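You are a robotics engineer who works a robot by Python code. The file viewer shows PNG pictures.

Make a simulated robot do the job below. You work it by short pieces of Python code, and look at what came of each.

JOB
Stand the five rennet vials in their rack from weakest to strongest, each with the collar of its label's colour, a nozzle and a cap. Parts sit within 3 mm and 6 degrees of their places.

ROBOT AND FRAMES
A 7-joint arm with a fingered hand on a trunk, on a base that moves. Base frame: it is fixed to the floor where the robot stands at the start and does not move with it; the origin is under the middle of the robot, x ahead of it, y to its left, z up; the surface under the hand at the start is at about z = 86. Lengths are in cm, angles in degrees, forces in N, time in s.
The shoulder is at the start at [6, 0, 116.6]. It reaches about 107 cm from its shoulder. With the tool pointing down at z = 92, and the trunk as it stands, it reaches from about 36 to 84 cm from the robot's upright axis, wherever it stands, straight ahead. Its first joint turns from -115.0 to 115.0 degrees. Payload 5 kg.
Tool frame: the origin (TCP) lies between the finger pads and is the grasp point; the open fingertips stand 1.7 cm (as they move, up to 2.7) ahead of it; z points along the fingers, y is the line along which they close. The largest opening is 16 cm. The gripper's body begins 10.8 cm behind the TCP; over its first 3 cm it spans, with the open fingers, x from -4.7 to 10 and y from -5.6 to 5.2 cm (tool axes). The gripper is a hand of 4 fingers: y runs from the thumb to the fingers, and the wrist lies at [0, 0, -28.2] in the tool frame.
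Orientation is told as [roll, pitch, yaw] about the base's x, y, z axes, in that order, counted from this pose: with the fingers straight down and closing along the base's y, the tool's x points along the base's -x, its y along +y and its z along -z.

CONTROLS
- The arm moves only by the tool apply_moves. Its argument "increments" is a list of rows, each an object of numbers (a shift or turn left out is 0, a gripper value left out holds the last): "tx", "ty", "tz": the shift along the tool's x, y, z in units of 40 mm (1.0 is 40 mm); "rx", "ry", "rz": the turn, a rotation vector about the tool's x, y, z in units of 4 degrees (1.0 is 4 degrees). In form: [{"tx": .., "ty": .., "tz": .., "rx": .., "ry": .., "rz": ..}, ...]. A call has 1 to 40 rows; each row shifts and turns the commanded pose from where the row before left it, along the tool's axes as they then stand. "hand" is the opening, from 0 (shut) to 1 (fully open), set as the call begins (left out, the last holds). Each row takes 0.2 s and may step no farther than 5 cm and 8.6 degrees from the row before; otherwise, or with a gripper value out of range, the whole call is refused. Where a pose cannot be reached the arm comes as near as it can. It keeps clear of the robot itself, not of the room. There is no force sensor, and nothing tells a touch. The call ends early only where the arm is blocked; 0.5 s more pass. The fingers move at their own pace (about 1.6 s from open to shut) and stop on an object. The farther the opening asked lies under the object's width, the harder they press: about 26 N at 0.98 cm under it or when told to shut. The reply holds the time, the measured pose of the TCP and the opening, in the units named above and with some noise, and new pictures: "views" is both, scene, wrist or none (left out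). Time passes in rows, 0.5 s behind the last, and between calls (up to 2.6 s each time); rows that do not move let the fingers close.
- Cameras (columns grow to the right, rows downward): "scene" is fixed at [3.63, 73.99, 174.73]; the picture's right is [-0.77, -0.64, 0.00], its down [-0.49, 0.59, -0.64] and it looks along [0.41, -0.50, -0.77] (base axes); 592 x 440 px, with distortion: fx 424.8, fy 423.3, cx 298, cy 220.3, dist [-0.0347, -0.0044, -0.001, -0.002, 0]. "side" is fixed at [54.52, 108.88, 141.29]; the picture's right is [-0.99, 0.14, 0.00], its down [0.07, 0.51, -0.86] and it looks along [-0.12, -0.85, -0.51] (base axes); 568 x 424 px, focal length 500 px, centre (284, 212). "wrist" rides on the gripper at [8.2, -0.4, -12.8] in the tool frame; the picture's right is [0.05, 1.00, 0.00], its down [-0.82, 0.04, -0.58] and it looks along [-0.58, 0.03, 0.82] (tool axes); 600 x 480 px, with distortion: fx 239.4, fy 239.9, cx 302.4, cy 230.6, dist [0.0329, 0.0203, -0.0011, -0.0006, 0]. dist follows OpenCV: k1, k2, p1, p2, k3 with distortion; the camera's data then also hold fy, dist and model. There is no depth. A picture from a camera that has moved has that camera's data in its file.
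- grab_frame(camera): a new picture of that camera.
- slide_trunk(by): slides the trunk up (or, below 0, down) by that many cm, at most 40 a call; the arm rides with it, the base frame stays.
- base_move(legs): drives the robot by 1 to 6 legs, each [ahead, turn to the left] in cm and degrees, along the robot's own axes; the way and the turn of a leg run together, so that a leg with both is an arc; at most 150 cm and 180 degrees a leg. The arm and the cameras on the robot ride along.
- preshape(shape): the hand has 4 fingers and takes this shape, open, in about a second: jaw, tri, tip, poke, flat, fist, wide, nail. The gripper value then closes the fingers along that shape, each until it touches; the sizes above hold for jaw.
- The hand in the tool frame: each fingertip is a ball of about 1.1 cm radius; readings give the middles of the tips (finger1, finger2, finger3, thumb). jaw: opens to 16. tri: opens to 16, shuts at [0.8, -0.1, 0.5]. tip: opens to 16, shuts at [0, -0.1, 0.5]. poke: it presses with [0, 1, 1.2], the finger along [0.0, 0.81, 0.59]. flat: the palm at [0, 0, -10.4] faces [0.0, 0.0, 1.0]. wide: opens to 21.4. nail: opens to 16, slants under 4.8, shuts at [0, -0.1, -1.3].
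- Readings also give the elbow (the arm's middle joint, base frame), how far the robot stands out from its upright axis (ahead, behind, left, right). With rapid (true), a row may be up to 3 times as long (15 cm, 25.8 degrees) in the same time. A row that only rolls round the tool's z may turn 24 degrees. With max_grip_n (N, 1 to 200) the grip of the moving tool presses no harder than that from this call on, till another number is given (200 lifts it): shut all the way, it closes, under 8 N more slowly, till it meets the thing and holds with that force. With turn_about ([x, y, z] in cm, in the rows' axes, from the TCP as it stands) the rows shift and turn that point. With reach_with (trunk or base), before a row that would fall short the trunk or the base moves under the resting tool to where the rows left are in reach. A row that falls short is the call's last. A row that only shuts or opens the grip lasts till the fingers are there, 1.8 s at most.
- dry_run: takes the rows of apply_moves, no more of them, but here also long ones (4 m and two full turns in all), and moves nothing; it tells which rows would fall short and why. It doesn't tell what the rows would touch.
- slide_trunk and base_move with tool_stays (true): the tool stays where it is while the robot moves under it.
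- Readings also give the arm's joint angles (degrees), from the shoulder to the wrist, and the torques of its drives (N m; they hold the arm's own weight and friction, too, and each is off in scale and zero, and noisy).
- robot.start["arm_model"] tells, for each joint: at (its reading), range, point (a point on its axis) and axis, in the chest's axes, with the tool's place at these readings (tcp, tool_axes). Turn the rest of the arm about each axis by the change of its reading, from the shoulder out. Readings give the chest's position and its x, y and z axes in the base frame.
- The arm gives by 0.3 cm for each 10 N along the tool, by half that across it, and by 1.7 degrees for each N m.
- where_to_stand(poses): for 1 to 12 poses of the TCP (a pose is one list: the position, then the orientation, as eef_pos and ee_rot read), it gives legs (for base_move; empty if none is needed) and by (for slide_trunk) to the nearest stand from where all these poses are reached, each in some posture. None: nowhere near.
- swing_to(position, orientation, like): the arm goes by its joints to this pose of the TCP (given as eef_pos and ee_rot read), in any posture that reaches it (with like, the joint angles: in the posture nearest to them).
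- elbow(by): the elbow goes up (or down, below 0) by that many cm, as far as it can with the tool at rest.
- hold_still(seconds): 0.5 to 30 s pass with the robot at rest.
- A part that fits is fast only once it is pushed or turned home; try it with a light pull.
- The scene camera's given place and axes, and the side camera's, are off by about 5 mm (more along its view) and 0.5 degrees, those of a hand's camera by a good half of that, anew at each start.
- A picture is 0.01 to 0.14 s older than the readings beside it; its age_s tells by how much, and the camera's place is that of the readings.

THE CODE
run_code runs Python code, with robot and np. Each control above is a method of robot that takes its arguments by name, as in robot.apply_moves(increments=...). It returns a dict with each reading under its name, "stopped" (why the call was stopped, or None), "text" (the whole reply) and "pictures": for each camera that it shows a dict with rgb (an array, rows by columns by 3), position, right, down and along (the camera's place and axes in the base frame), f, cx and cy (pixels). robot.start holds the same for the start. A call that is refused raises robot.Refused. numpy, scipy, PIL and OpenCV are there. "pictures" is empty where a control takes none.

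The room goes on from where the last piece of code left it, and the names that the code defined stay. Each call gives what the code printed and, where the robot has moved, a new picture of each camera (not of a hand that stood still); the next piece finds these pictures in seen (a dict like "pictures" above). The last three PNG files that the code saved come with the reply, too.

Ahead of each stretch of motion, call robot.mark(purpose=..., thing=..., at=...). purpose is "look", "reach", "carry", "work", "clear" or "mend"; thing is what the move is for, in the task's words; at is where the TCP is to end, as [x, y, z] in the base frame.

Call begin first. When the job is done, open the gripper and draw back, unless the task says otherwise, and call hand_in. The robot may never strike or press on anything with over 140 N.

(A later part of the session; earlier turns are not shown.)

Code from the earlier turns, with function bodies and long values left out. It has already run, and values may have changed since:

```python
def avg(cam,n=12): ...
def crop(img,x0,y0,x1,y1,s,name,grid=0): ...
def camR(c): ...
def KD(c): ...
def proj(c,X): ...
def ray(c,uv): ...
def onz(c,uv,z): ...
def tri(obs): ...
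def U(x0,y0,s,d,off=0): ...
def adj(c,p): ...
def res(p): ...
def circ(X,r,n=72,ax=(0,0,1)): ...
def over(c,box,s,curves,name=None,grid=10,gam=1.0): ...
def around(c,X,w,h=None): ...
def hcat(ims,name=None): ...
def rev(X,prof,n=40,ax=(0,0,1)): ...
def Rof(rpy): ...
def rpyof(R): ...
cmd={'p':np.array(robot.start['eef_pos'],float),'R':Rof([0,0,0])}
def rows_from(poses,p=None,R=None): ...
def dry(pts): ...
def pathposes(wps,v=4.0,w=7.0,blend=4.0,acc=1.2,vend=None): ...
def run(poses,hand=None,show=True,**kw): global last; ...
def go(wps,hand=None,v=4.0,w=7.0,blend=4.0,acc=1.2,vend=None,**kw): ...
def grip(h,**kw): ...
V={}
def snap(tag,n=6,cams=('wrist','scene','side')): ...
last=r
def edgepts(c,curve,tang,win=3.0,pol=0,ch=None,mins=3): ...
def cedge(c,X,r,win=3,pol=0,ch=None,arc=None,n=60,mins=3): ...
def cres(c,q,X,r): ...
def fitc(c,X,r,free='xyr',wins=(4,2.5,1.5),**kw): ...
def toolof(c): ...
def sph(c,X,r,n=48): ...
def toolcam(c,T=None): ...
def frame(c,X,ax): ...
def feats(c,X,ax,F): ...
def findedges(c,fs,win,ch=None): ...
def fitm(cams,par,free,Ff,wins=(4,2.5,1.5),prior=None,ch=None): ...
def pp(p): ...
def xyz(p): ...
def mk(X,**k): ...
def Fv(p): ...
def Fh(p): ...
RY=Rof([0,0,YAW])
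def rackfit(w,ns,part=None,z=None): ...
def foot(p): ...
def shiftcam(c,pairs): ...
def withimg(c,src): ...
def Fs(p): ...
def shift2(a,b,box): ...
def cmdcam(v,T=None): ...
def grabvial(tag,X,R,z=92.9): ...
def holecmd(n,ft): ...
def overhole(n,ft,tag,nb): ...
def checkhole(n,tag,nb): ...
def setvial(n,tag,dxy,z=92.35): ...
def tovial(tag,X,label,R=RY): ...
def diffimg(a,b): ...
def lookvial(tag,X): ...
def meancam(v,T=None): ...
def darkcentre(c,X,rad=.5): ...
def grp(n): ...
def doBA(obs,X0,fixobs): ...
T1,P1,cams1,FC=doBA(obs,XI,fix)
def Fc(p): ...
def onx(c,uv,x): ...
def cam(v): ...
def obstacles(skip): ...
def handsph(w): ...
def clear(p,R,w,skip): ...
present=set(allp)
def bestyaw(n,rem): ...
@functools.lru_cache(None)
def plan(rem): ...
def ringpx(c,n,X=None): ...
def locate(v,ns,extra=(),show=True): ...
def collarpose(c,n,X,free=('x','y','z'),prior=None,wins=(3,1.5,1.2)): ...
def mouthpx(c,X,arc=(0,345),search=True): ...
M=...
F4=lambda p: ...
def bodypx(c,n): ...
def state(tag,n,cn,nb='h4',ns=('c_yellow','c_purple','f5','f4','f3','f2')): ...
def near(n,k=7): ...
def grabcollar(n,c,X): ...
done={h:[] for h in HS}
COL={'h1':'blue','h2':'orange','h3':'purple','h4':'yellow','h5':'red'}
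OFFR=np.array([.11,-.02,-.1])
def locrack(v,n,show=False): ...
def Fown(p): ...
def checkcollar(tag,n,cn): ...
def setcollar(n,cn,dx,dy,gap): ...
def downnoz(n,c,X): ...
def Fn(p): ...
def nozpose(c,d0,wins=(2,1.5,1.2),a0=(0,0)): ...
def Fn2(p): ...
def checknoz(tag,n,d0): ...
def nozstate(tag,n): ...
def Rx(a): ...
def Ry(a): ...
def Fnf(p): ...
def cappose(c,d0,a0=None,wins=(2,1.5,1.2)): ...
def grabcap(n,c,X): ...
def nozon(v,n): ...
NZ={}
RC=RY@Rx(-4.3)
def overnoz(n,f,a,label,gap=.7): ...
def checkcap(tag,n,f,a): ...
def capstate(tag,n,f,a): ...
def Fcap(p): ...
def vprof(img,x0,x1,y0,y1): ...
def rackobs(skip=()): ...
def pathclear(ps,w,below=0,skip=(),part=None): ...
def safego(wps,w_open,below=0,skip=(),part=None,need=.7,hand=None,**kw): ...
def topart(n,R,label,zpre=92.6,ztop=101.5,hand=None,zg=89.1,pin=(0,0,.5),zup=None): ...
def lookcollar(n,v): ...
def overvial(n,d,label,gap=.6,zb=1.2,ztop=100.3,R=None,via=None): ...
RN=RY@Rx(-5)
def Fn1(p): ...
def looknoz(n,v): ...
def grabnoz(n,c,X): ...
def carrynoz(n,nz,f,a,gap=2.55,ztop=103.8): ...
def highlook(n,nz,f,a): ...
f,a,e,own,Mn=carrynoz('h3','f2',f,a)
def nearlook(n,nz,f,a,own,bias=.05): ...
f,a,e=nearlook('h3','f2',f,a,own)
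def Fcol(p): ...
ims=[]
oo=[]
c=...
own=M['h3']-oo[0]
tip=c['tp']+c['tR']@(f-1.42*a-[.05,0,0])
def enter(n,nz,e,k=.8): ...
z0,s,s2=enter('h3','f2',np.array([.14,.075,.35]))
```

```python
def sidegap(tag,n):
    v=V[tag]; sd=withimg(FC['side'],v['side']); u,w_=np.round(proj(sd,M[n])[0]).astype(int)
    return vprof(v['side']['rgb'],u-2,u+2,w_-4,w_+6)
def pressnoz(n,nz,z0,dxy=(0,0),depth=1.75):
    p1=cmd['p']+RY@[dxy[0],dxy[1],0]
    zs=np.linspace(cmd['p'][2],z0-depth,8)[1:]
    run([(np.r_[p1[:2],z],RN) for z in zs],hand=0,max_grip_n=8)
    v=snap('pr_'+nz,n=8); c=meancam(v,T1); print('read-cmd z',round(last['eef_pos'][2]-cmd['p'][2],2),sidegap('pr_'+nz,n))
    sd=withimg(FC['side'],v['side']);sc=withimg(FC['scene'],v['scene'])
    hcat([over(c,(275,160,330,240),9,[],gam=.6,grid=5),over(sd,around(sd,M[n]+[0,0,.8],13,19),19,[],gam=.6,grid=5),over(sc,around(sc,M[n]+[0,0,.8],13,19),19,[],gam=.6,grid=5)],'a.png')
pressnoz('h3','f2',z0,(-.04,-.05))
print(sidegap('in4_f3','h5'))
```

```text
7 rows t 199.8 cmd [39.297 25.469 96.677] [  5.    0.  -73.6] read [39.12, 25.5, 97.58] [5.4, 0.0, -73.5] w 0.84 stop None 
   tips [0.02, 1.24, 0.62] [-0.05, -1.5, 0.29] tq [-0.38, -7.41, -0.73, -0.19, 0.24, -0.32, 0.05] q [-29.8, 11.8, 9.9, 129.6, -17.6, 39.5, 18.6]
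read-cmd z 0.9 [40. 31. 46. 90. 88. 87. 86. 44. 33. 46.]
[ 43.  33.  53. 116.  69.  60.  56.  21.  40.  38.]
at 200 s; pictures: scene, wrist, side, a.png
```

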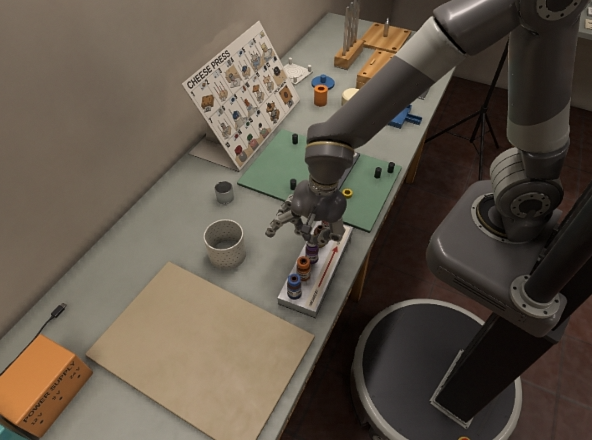

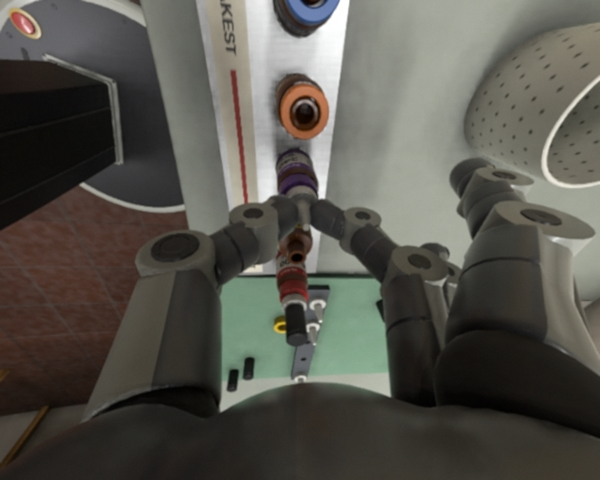

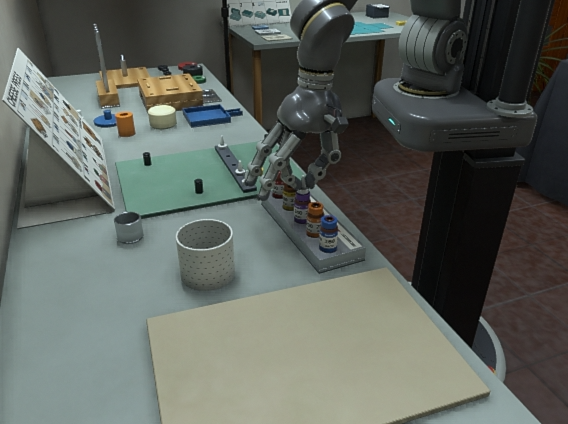

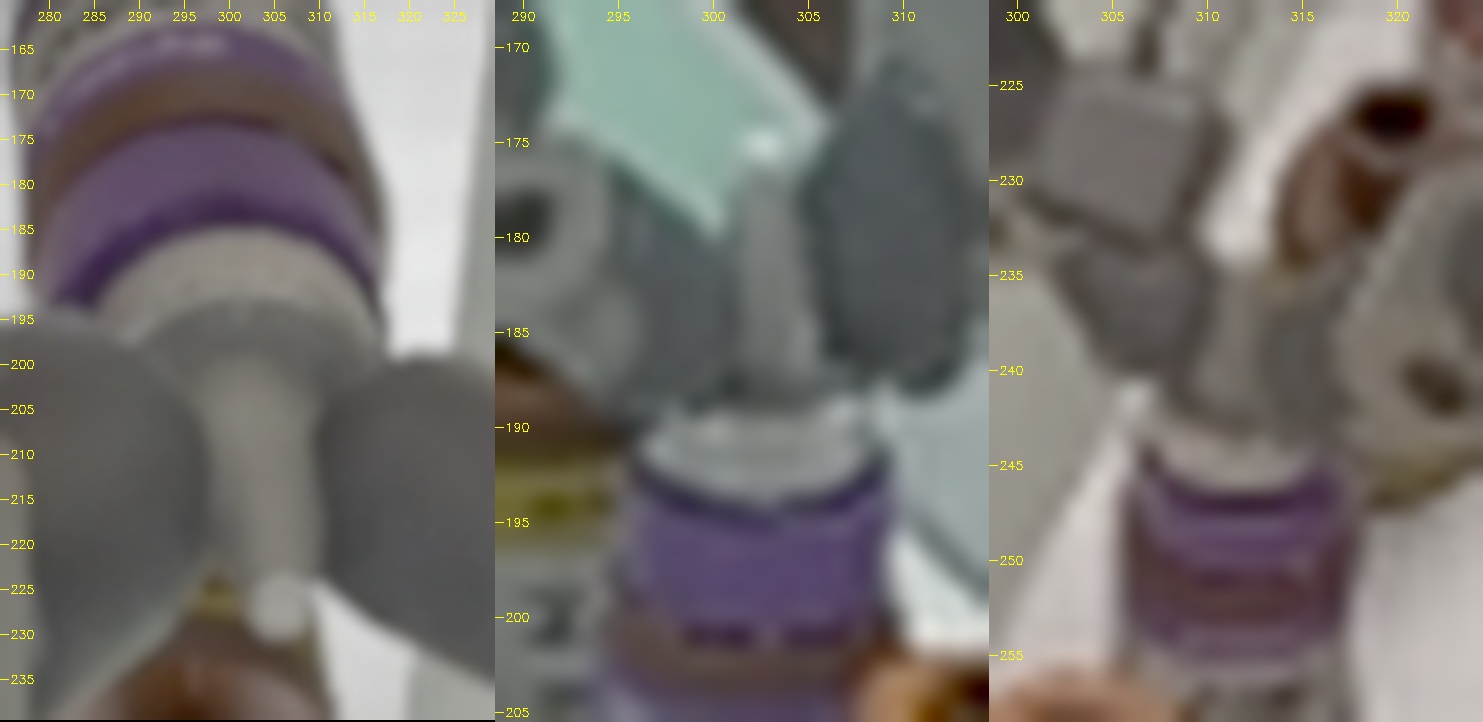

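```python
def pulltest(n,tag,prev,zup,R,label,g=8):
    robot.mark(purpose="work",thing=label+": light pull",at=[round(cmd['p'][0],1),round(cmd['p'][1],1),zup])
    go([(np.r_[cmd['p'][:2]+(RY@[.04,0,0])[:2],zup],R)],v=.55,acc=.35,hand=0,max_grip_n=g)
    v=snap(tag); out=[]
    for cn in('side','scene'):
        u,w_=np.round(proj(FC[cn],M[n]-[0,0,2.6])[0]).astype(int); out.append(shift2(V[prev][cn],v[cn],(u-6,w_-4,u+6,w_+7)))
    s=shift2(V[prev]['wrist'],v['wrist'],(286,160,310,178)); print('vial: side',out[0],'scene',out[1],'in wrist',s)
    return out[0][0][1]<-.9 or (out[0][1]<.85 and out[1][0][1]<-.6)
def setback(n,zdown,R,hand,label):
    c=meancam(V[list(V)[-1]],T1)
    go([(np.r_[cmd['p'][:2],zdown],R)],v=.35,acc=.3)
    robot.mark(purpose="clear",thing=label,at=[round(cmd['p'][0],1),round(cmd['p'][1],1),102])
    grip(hand/16)
def Fcap0(p): return [('c',.86,0,100,260,16,0),('c',.85,-3,-70,70,12,1),('l',.85,-2.8,.85,-.5,1,8,1),('l',.85,-2.8,.85,-.5,-1,8,1)]
def lookcap(n,v):
    c=locate(v,near(n),show=False); p,cv,E=fitm(c,mk(P1[n]),['x','y'],Fcap0,wins=(4,1.5,1.2)); X=xyz(p); print(pp(p),'moved',(X-P1[n]).round(2),c['tR'].T@(X-c['tp']))
    over(c,(260,150,345,235),8,cv[0],'a.png',gam=.6); return c,X
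print(plan(frozenset(present)))
if pulltest('h3','pull_f2','pr_f2',98.1,RN,'nozzle'):
    setback('h3',97.55,RN,3.2,'nozzle on the purple vial'); v=snap('rel_f2'); done['h3'].append('nozzle')
    over(v['wrist'],(265,150,335,345),5,[],'b.png',gam=.7)
    v=topart('capD',Rof([0,0,-135])@Rx(-4.3),'cap',zpre=93.4,zg=90.1,zup=104.5,ztop=102)
    c,X=lookcap('capD',v)
```

```text
(np.float64(4.366893023824453), (('capD', -135, 1.1), ('c_yellow', -180, 0.9), ('f1', -75, 0.9), ('capC', -75, 3.8), ('f4', -75, 0.9), ('f5', -75, 0.9), ('capE', -110, 1.1), ('capA', -10, 1.3)))
5 rows t 201.3 cmd [39.285 25.507 98.1  ] [  5.    0.  -73.6] read [38.9, 25.45, 98.09] [5.1, -0.2, -73.5] w 0.63 stop None 
   tips [0.02, 1.24, 0.62] [-0.08, -1.59, 0.39] tq [-0.99, -18.02, -0.23, -5.18, 0.1, -0.45, 0.04] q [-29.7, 11.1, 10.0, 129.3, -17.6, 41.0, 17.8]
vial: side (array([ 0.67, -1.26]), 0.95) scene (array([ 0.35, -0.35]), 0.87) in wrist (array([ 0.1 , -1.45]), 0.95)
3 rows t 202.3 cmd [39.285 25.507 97.55 ] [  5.    0.  -73.6] read [39.02, 25.51, 97.76] [5.2, 0.0, -73.4] w 0.64 stop None 
   tips [0.02, 1.24, 0.62] [0.05, -1.47, 0.44] tq [-0.76, -15.25, -0.38, -3.33, 0.08, -0.05, 0.01] q [-29.7, 11.6, 9.9, 129.4, -17.6, 40.3, 18.2]
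1 rows t 203.6 cmd [39.285 25.507 97.55 ] [  5.    0.  -73.6] read [39.06, 25.37, 97.48] [5.1, -0.2, -73.5] w 3.29 stop None 
   tips [-0.03, 2.63, 0.53] [0.13, -2.89, 0.37] tq [-0.6, -18.73, -0.27, -4.8, 0.15, -0.43, 0.01] q [-29.8, 11.8, 9.9, 129.5, -17.7, 40.0, 18.4]
clearance 1.1 [ 1.   1.1  2.8  4.5  4.4  2.8  3.9  6.4  9.2 10.4  9.9  8.8  7.8  5.8  4.1  3.1  2.8]
17 rows t 207.4 cmd [ 43.44  -11.296  93.3  ] [   4.3    0.  -135. ] read [43.18, -11.47, 93.31] [4.4, -0.2, -135.1] w 3.3 stop None 
   tips [-0.04, 2.64, 0.54] [0.13, -2.89, 0.37] tq [-0.23, -18.59, -1.2, -3.51, 0.21, -0.44, -0.04] q [1.8, 14.7, -14.5, 134.8, -4.9, 31.4, 18.6]
tool [ 43.341 -11.35   93.275] [   4.41    -0.055 -135.052] mean was [ 43.266 -11.382  93.272] res [ 0.  -0.1]
x=43.313 y=-11.323 z=90.159 res=0.244 n=44.000 moved [ 0.02 -0.06  0.  ] [ 0.002 -0.279  3.103]
at 207 s; pictures: scene, wrist, side, b.png, a.png
```

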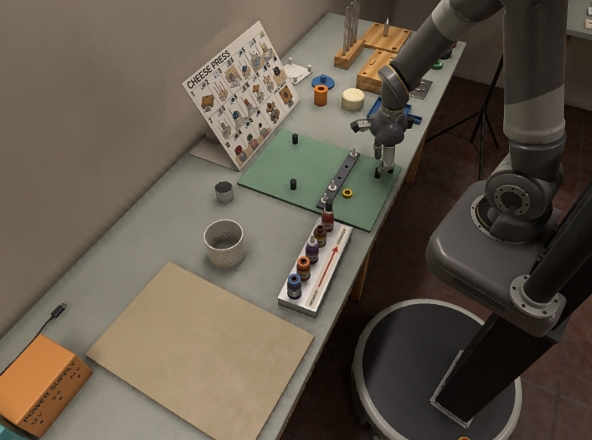

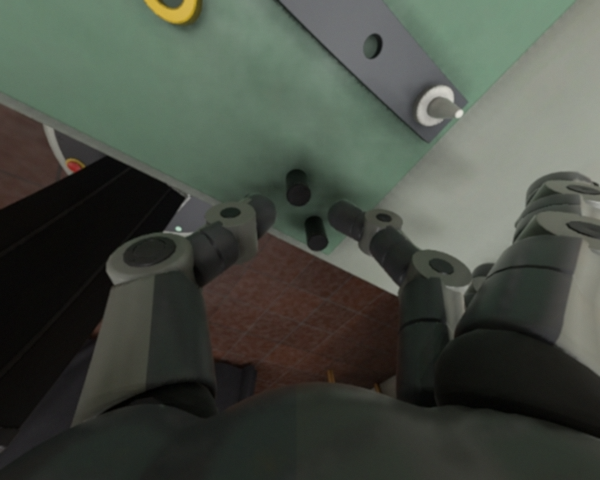

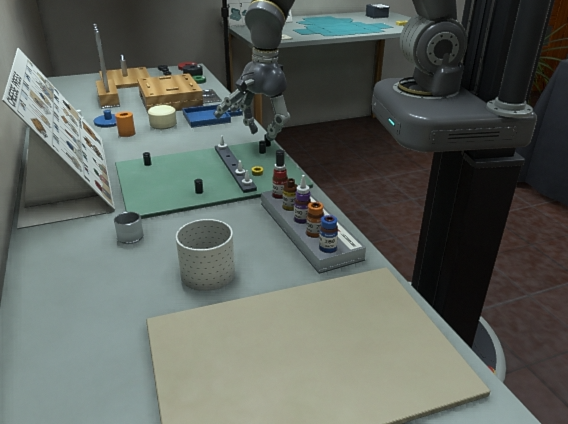

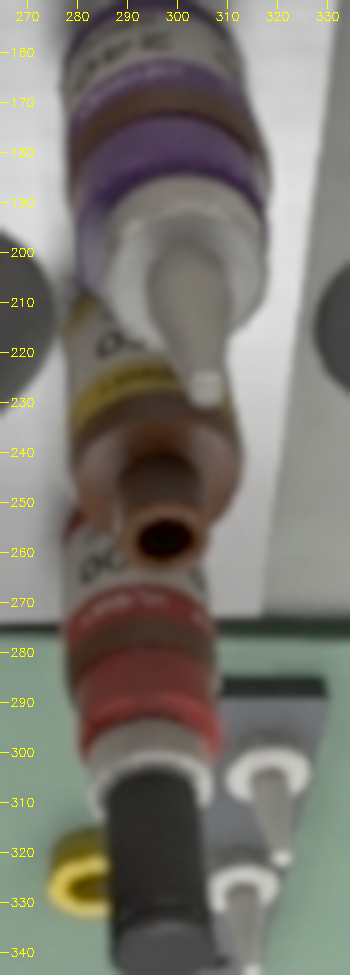

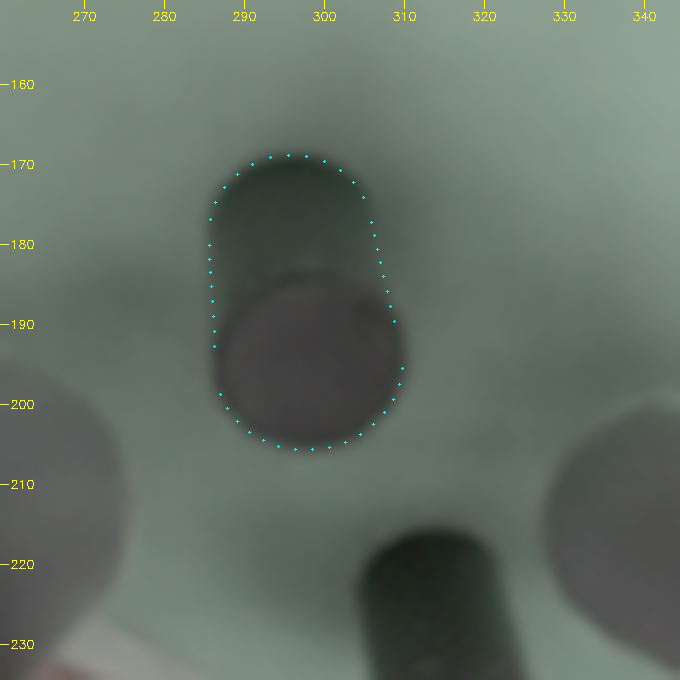

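```python
def Fcap(p): return [('c',.87,0,135,225,12,0),('c',.85,-3.0,-70,70,16,1),('l',.85,-2.9,.85,-2.2,1,4,1),('l',.85,-2.9,.85,-2.2,-1,4,1)]
def Ffl(p): return [('c',1.15,-.66,-80,80,26,0)]
def nozon(v,n):
    c=meancam(v,T1); pn,cn,E=fitm(c,mk(M[n]+[0,0,.6]),['x','y'],Ffl,wins=(3,1.5,1.2)); print('nozzle',pp(pn),'vs hole',RY.T@(xyz(pn)-P1[n])); return xyz(pn)
def checkcap(tag,n,f,a):
    v=snap(tag,n=8); c=meancam(v,T1); f,a,p,cv=cappose(c,f,a,wins=(1.8,1.2)); mo=c['tp']+c['tR']@(f-3*a)
    pn,cn,E=fitm(c,mk(NZ[n]),['x','y'],Ffl,wins=(3,1.5,1.2)); e=RY.T@(xyz(pn)+[0,0,2.57]-mo)
    print('cap',f,a,round(p['res'],2),'level axis',RY.T@c['tR']@a,'| nozzle moved',RY.T@(xyz(pn)-NZ[n]),round(pn['res'],2),'| tip - cap mouth (level)',e)
    sd=withimg(FC['side'],v['side'])
    hcat([over(c,(270,145,335,240),8,cv[0]+cn[0],gam=.7),over(sd,around(sd,M[n]+[0,0,3],18,24),16,[],gam=.6)],'a.png'); return c,f,a,e
def overnoz(n,f,a,label,gap=.7,ztop=104):
    mo=f-3*a; t=NZ[n]+[0,0,2.57+gap]-RC@mo+OFFR
    robot.mark(purpose="carry",thing=label,at=[round(t[0],1),round(t[1],1),round(t[2]-gap-2.57,1)])
    safego([(np.r_[cmd['p'][:2],ztop],cmd['R']),(np.r_[t[:2],ztop+.3],RC),(t,RC)],1.5,below=3.0,skip=(n,),blend=[8,2.2],w=8,vend=.5)
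NZ['h3']=nozon(V['rel_f2'],'h3')
f,a=grabcap('capD',c,X)
if f is not None and 1.1<last['width']<1.8 and abs(a[0])<.08 and abs(a[1]-.075)<.07:
    present.discard('capD')
    overnoz('h3',f,a,"cap to the purple vial's nozzle")
    c,f,a,e=checkcap('nr_capD','h3',f,a)
```

```text
nozzle x=39.250 y=25.533 z=95.850 res=0.121 n=24.000 vs hole [-0.058  0.004 -6.914]
6 rows t 208.7 cmd [ 43.399 -11.256  90.085] [   4.3    0.  -135. ] read [43.15, -11.45, 90.04] [4.4, -0.2, -135.1] w 3.3 stop None 
   tips [-0.04, 2.64, 0.54] [0.13, -2.89, 0.37] tq [-0.54, -20.29, -1.48, -2.83, 0.25, -0.46, 0.02] q [3.4, 19.5, -12.9, 135.3, -1.0, 25.3, 18.2]
tool [ 43.288 -11.312  90.024] [   4.393   -0.054 -135.073] mean was [ 43.211 -11.367  90.029] res [ 0.  -0.1]
before [-0.06   0.006 -0.136] [-0.038  0.078 -0.996] 0.15
4 rows t 210.7 cmd [ 43.399 -11.256  90.085] [   4.3    0.  -135. ] read [43.14, -11.46, 90.07] [4.4, -0.1, -135.1] w 1.46 stop None 
   tips [-0.06, 1.64, 0.59] [-0.04, -1.91, 0.38] tq [-0.57, -19.7, -1.46, -3.04, 0.21, -0.37, 0.02] q [3.4, 19.4, -12.9, 135.4, -1.0, 25.2, 18.2]
tool [ 43.276 -11.32   90.046] [   4.405   -0.011 -135.071] mean was [ 43.205 -11.371  90.051] res [ 0.  -0.1]
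held [-0.093  0.026 -0.111] [-0.046  0.065 -0.997] 0.16 mouth [ 0.044 -0.168  2.879]
clearance 2.3 [ 1.4  2.3  4.2  7.3 10.6 12.  12.7 12.   8.9  5.5  2.8  2.4  3.9  6.   6.2  6.2  5.6  5.1  4.8]
19 rows t 214.8 cmd [ 39.326  25.457 101.904] [  4.3   0.  -73.6] read [39.02, 25.3, 101.84] [4.2, 0.1, -73.6] w 1.45 stop None 
   tips [-0.06, 1.64, 0.59] [-0.04, -1.91, 0.38] tq [0.01, -17.97, -0.39, -5.31, 0.24, -0.45, 0.0] q [-27.6, 7.3, 11.4, 127.0, -17.3, 48.9, 12.9]
cap [-0.106 -0.005 -0.114] [-0.05   0.049 -0.998] 0.13 level axis [-0.051 -0.025 -0.998] | nozzle moved [ 0.093 -0.049  0.   ] 0.05 | tip - cap mouth (level) [0.162 0.053 0.532]
at 215 s; pictures: scene, wrist, side, a.png
```

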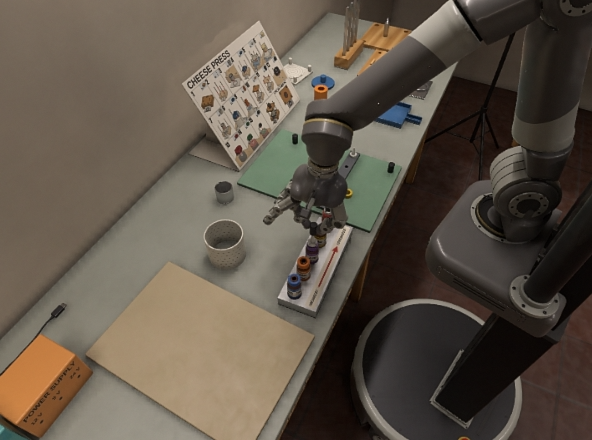

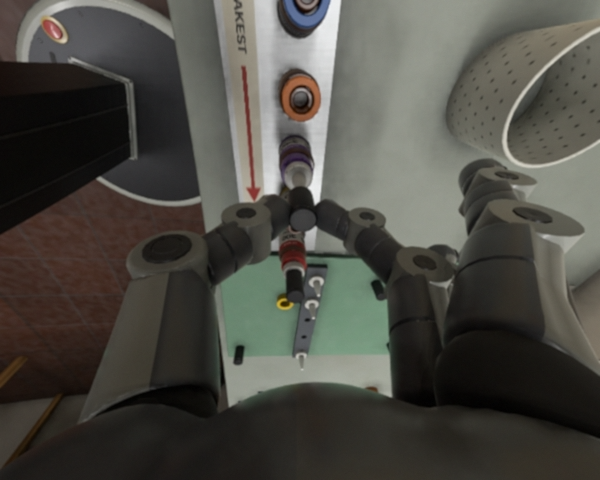

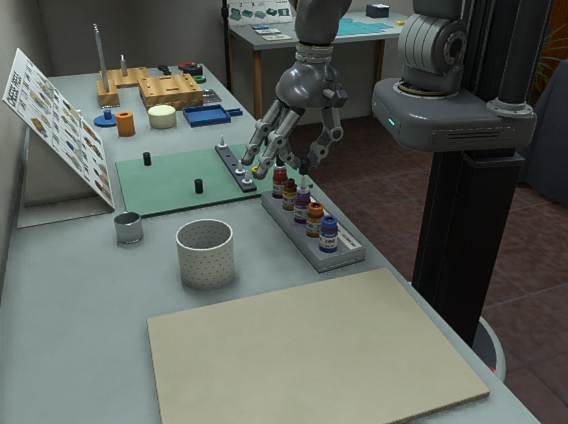

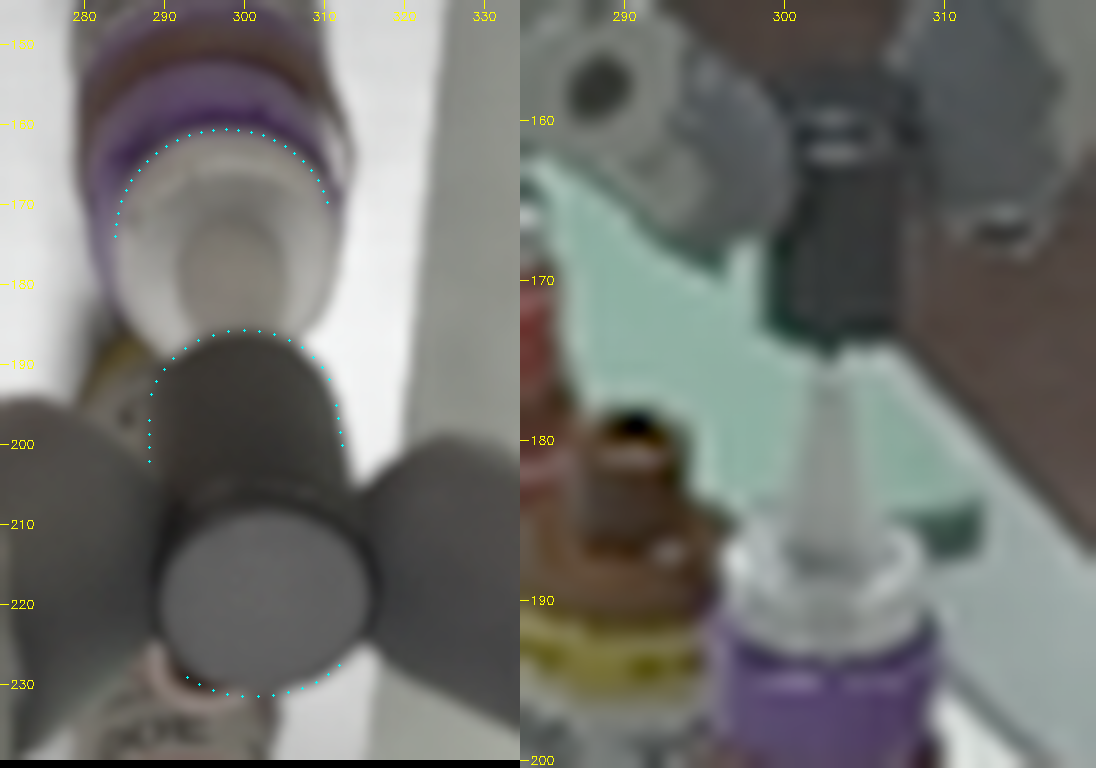

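```python
def pushcap(n,cn,e,k=.9):
    robot.mark(purpose="work",thing=f"cap: push onto the {COL[n]} vial's nozzle",at=[round(NZ[n][0],1),round(NZ[n][1],1),98.7])
    p1=cmd['p']+RY@[e[0]*k,e[1]*k,0]; z0=cmd['p'][2]-e[2]
    go([(p1+[0,0,-e[2]*.7],RC),(np.r_[p1[:2],z0-2.35],RC)],v=.7,acc=.35,vend=.2,blend=.15,hand=0,max_grip_n=13)
    v=snap('in_'+cn); s=shift2(V['nr_'+cn]['wrist'],v['wrist'],(291,200,314,226)); print('cap in hand',s)
    if np.abs(s[0]).max()>2.6: over(v['wrist'],(270,145,335,240),8,[],'a.png',gam=.7); return None
    run([(np.r_[p1[:2],z],RC) for z in np.linspace(z0-2.35,z0-3.5,7)[1:]],hand=0,max_grip_n=20)
    v=snap('pr_'+cn,n=8); c=meancam(v,T1); print('read-cmd z',round(last['eef_pos'][2]-cmd['p'][2],2),sidegap('pr_'+cn,n),'cap in hand',shift2(V['nr_'+cn]['wrist'],v['wrist'],(291,200,314,226)))
    sd=withimg(FC['side'],v['side']);sc=withimg(FC['scene'],v['scene'])
    hcat([over(c,(275,160,330,240),9,[],gam=.6,grid=5),over(sd,around(sd,M[n]+[0,0,1.5],13,19),19,[],gam=.6,grid=5),over(sc,around(sc,M[n]+[0,0,1.5],13,19),19,[],gam=.6,grid=5)],'a.png')
    return z0
z0=pushcap('h3','capD',e)
```

```text
7 rows t 216.5 cmd [39.33  25.61  99.022] [  4.3   0.  -73.6] read [39.03, 25.54, 99.0] [4.3, 0.1, -73.6] w 1.46 stop None 
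   tips [-0.06, 1.64, 0.59] [-0.01, -1.84, 0.33] tq [-0.77, -16.7, -0.26, -4.61, 0.13, -0.37, 0.05] q [-28.1, 10.5, 11.3, 128.3, -17.3, 43.7, 16.1]
cap in hand (array([0.7 , 0.55]), 0.98)
6 rows t 218.0 cmd [39.33  25.61  97.872] [  4.3   0.  -73.6] read [39.03, 25.48, 98.62] [4.7, 0.2, -73.6] w 1.51 stop None 
   tips [-0.08, 1.63, 0.52] [-0.11, -1.69, 0.21] tq [-0.9, -8.09, -0.23, 0.1, 0.28, 0.01, 0.01] q [-28.2, 10.9, 11.3, 128.6, -17.3, 42.5, 16.8]
read-cmd z 0.75 [18. 14. 36. 87. 83. 82. 83. 42. 38. 49.] cap in hand (array([2.18, 2.42]), 0.97)
at 218 s; pictures: scene, wrist, side, a.png
```

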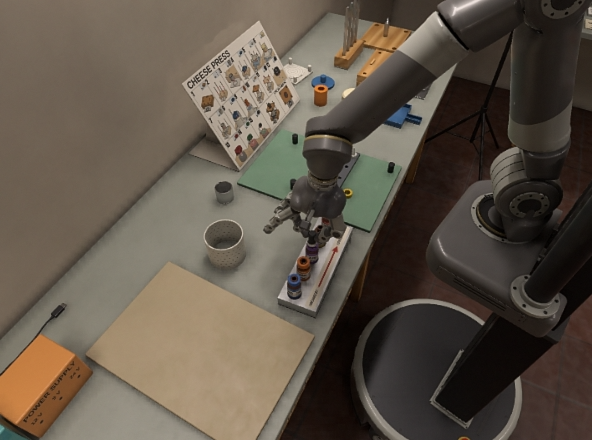

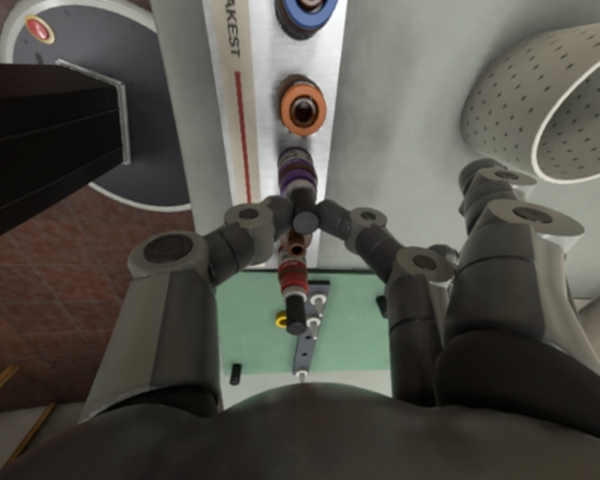

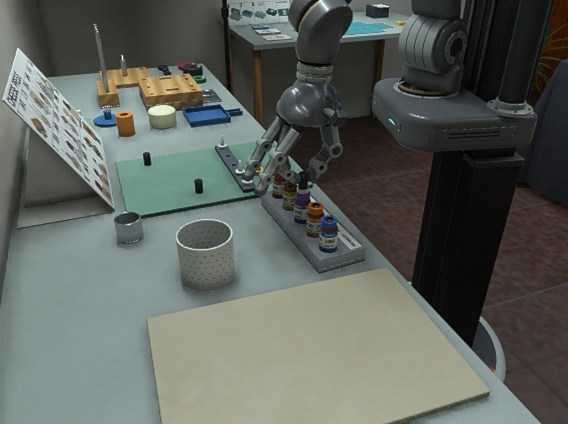

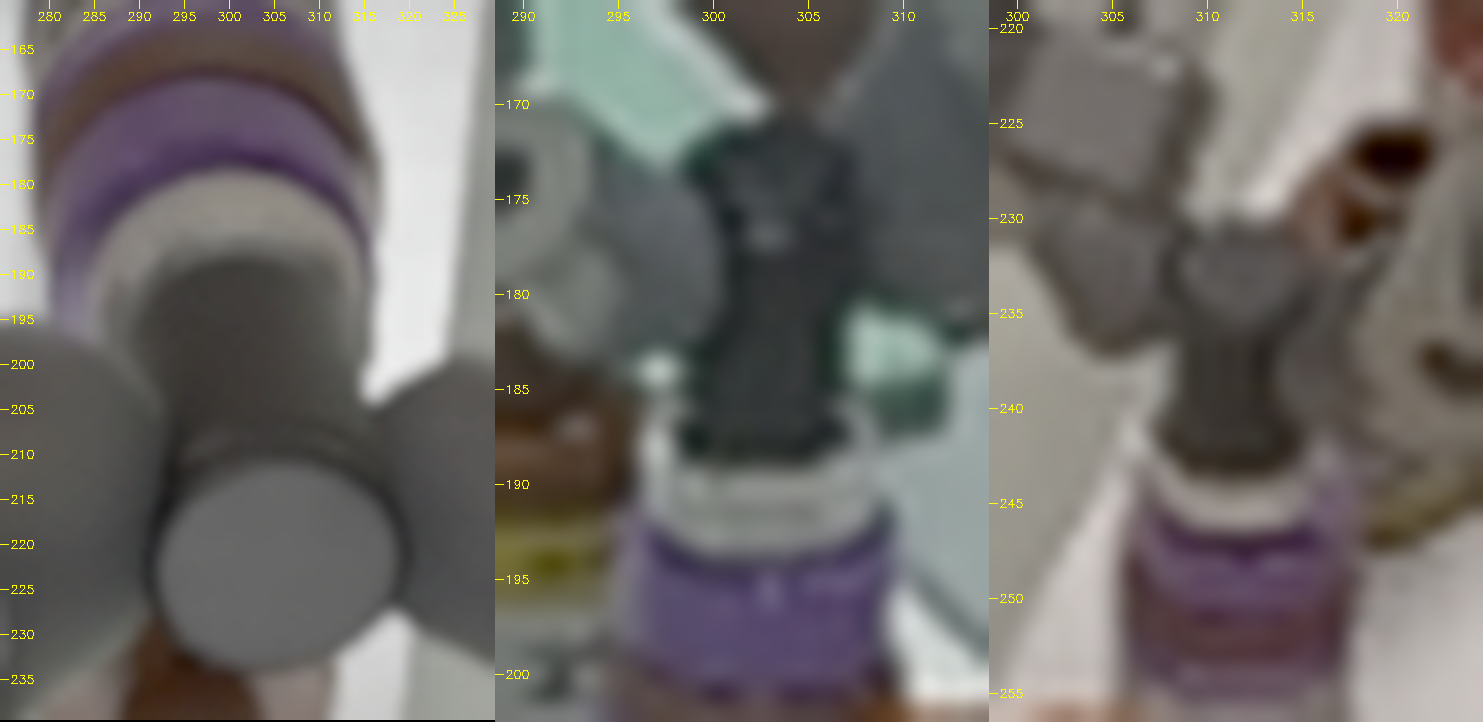

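```python
def Fasm(p): return [('c',1.15,-p['T'],-60,60,14,0),('c',1.15,0,-60,60,14,-1),('c',p['rc'],p['g'],-60,60,14,1),('l',p['rc'],.8,p['rc'],2.3,1,8,1),('l',p['rc'],.8,p['rc'],2.3,-1,8,1),('c',.87,p['zt'],125,235,14,1)]
ims=[]
for t in('rel_f2','nr_f2','nr_capD','pr_capD'):
    c=meancam(V[t],T1); p,cv,E=fitm(c,mk(NZ['h5'],T=.68,g=.05,rc=.83,zt=3.05),['x','y','T','g','rc','zt'],Fasm,wins=(2,1.3,1.0)); print(t,pp(p)); ims.append(over(c,around(c,NZ['h5']+[0,0,1],20,36),10,cv[0],gam=.6))
hcat(ims,'a.png')
def Fc2(p): return [('c',p['rc'],-p['H'],-60,60,14,1),('l',p['rc'],-2.2,p['rc'],-.7,1,8,1),('l',p['rc'],-2.2,p['rc'],-.7,-1,8,1),('c',.87,0,125,235,14,1)]
for t,n in(('pre_c_blue','capA'),('at_c_blue','capA'),('pre_capB','capA'),('at_c_purple','capE'),('pre_c_purple','capE')):
    c=meancam(V[t],T1); p,cv,E=fitm(c,mk(P1[n],H=3,rc=.83),['x','y','H','rc'],Fc2,wins=(3,1.3,1.0)); print(t,n,pp(p))
```

```text
rel_f2 x=42.326 y=14.910 z=95.850 T=0.682 g=0.097 rc=0.875 zt=3.064 res=0.113 n=58.000
nr_f2 x=42.243 y=14.977 z=95.850 T=0.663 g=0.136 rc=0.871 zt=3.261 res=0.094 n=72.000
nr_capD x=42.257 y=15.050 z=95.850 T=0.643 g=0.181 rc=0.849 zt=3.277 res=0.181 n=69.000
pr_capD x=42.175 y=15.235 z=95.850 T=0.658 g=0.169 rc=0.862 zt=3.178 res=0.098 n=72.000
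pre_c_blue capA x=72.366 y=-7.755 z=90.159 H=2.941 rc=0.872 res=0.046 n=44.000
at_c_blue capA x=72.382 y=-7.879 z=90.159 H=2.979 rc=0.876 res=0.054 n=44.000
pre_capB capA x=72.369 y=-7.782 z=90.159 H=2.957 rc=0.888 res=0.043 n=44.000
at_c_purple capE x=27.731 y=-21.626 z=90.159 H=16.350 rc=1.652 res=0.085 n=15.000
pre_c_purple capE x=41.023 y=-15.951 z=90.159 H=3.310 rc=0.896 res=0.049 n=36.000
at 218 s; pictures: a.png
```

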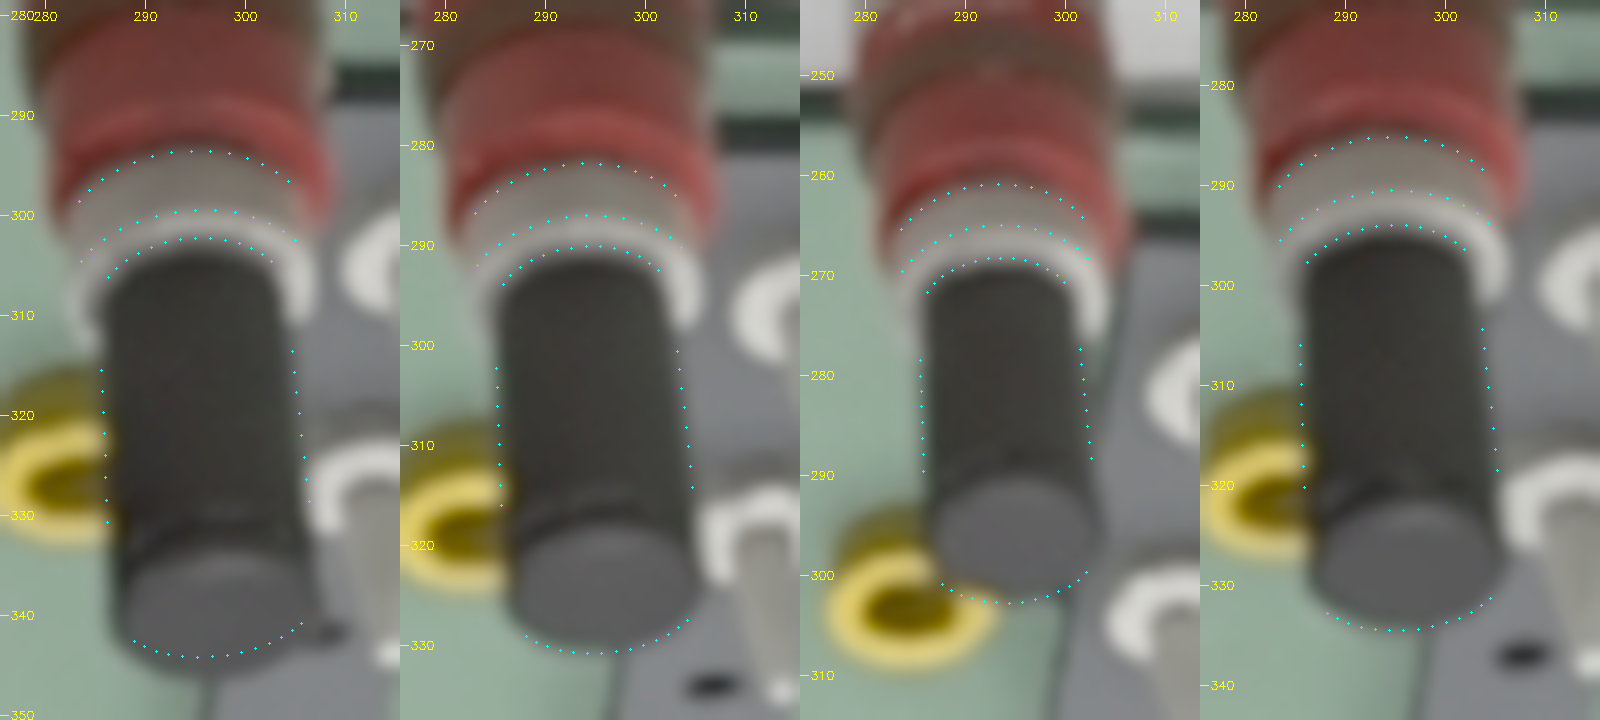

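```python
import inspect
ok=pulltest('h3','pull_capD','pr_capD',99.35,RC,'cap',g=10); print(ok)
v=V['pull_capD']
hcat([over(withimg(FC['side'],V['pr_capD']['side']),around(FC['side'],M['h3'],25,35),10,[],gam=.7),over(withimg(FC['side'],v['side']),around(FC['side'],M['h3'],25,35),10,[],gam=.7)],'a.png')
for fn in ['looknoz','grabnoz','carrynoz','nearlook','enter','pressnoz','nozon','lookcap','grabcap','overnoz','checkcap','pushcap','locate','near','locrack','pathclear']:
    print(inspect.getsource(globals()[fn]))
```

```text
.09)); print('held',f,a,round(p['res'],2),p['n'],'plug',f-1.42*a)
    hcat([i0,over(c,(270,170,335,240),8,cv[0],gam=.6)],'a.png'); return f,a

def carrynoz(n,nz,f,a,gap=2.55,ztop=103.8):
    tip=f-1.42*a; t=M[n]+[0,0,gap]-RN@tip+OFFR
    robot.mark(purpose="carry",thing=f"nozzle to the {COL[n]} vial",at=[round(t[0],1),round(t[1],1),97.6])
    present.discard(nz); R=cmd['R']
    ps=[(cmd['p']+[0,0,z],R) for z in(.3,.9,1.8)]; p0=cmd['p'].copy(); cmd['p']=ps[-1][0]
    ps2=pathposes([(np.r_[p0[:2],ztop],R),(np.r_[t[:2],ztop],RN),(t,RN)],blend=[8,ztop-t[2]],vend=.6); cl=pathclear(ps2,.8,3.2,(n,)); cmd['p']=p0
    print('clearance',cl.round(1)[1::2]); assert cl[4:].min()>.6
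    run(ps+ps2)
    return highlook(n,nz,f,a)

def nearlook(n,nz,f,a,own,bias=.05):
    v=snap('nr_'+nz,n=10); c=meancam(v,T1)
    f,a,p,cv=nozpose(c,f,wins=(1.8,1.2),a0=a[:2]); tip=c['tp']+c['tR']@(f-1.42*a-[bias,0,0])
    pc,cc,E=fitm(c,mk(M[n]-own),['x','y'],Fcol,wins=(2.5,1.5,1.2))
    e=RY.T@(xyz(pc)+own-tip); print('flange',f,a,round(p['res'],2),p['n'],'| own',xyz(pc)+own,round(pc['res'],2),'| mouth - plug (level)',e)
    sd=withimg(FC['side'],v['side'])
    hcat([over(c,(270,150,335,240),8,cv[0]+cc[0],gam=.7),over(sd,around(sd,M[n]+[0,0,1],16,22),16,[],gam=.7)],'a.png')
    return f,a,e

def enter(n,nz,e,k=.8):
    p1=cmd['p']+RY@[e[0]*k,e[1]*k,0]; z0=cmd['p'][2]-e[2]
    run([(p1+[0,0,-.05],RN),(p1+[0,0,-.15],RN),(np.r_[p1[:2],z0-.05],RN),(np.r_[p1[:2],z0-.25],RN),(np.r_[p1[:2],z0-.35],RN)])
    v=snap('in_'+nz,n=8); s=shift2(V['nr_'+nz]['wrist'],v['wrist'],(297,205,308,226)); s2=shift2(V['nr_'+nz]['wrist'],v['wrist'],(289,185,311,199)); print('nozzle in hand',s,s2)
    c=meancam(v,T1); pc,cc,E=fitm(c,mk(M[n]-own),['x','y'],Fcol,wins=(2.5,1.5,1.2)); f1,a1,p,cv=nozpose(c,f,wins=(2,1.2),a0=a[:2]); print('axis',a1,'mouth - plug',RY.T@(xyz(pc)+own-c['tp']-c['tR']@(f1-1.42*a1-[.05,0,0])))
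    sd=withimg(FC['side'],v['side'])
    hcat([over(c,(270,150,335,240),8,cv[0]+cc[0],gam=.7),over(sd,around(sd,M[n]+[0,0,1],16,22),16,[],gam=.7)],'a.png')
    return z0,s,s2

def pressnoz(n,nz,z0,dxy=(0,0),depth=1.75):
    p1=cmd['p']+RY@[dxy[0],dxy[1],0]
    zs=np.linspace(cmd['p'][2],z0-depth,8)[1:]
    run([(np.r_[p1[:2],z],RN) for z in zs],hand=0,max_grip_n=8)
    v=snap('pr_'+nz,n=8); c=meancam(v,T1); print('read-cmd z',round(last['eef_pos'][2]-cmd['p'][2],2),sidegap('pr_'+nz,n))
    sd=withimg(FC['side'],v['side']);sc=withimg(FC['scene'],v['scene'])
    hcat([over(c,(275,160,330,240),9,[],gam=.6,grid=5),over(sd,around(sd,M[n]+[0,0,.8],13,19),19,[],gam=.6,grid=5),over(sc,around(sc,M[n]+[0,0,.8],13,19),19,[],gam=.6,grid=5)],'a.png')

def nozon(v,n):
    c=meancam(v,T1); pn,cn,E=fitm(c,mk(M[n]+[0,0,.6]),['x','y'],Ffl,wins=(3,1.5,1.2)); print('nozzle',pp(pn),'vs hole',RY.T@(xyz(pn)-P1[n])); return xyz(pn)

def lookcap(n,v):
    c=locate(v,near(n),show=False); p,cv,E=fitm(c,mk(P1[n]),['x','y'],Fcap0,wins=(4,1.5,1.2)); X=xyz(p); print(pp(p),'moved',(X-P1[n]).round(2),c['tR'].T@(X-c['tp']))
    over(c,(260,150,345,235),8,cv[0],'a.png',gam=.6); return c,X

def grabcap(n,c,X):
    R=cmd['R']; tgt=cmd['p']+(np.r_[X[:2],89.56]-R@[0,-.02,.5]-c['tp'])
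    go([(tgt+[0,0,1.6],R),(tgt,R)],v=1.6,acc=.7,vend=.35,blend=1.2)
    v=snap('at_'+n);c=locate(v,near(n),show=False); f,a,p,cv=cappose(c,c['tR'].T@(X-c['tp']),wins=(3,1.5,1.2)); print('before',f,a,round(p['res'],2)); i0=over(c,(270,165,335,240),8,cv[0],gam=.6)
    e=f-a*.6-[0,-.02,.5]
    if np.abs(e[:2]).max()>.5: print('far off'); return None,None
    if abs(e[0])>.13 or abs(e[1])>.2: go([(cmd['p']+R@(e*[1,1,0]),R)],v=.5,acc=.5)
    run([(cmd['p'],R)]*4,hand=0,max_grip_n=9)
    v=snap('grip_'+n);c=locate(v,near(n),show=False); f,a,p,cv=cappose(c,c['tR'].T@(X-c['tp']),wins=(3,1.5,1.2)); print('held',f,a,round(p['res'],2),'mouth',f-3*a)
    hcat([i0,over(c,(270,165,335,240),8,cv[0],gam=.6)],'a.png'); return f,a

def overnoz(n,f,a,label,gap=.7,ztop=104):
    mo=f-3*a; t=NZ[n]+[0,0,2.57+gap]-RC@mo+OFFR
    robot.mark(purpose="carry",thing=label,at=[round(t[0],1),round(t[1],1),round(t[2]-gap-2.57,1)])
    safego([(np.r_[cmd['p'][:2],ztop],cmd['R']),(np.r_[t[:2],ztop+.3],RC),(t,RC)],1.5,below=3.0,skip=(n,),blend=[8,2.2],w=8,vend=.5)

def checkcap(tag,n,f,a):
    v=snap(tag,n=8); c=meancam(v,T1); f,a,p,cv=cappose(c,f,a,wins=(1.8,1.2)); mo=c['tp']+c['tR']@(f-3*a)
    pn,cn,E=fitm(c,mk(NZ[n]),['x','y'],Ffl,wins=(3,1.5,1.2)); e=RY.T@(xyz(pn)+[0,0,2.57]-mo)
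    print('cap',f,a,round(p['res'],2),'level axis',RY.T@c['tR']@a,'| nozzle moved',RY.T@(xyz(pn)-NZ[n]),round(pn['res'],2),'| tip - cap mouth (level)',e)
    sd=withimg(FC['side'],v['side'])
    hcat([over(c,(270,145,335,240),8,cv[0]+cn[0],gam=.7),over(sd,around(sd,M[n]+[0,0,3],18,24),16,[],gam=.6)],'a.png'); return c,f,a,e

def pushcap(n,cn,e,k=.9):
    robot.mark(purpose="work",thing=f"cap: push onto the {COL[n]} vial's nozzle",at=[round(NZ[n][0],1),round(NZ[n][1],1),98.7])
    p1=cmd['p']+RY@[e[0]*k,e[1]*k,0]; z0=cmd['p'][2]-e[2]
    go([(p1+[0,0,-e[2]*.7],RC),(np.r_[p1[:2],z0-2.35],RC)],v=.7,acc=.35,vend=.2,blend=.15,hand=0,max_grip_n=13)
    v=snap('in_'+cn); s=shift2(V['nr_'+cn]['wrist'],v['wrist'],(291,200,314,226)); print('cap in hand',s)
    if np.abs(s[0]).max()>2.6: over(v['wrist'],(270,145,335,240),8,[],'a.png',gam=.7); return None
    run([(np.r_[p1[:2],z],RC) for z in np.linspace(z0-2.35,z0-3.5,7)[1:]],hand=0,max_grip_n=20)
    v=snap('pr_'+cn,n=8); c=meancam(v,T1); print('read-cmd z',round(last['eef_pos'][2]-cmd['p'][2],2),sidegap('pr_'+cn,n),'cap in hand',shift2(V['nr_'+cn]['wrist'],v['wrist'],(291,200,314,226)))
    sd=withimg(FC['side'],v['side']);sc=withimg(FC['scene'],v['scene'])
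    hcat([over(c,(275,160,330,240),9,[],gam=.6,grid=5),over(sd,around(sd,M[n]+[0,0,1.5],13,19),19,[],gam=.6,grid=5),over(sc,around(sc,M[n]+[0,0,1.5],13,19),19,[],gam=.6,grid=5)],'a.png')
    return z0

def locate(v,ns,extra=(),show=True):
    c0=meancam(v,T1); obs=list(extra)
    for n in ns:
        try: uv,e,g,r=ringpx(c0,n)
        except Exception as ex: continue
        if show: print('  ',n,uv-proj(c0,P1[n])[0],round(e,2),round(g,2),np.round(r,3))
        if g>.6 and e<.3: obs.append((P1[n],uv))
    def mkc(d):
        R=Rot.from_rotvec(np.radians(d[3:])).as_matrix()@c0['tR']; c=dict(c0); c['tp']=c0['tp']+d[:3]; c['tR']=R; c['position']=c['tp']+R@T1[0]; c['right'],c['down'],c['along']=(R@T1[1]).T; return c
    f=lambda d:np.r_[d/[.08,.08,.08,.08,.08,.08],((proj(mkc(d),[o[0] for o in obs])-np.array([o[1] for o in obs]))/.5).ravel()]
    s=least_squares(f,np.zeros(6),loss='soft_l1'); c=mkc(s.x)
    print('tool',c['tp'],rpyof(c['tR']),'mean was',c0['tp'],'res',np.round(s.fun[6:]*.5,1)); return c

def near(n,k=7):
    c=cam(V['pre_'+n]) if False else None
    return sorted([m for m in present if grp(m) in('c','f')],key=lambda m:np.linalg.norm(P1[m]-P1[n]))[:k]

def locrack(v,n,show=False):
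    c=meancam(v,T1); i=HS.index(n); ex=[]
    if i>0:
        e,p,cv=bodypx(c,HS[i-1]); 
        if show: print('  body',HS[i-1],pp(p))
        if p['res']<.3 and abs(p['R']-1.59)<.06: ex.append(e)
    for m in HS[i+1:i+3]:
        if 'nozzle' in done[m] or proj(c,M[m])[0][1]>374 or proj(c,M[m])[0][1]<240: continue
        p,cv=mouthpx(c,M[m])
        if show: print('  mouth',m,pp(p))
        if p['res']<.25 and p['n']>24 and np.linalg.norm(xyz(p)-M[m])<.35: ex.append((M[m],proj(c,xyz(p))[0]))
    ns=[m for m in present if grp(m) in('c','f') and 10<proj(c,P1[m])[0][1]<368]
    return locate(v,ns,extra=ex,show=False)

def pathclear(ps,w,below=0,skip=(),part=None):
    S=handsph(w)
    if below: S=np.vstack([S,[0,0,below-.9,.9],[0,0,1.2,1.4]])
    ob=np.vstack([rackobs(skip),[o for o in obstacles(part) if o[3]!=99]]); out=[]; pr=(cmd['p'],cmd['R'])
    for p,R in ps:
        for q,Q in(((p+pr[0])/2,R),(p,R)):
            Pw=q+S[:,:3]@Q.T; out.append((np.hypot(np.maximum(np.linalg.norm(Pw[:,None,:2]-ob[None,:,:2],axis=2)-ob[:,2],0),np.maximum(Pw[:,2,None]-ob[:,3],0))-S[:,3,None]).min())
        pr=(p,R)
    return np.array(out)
at 219 s; pictures: scene, wrist, side, a.png
```

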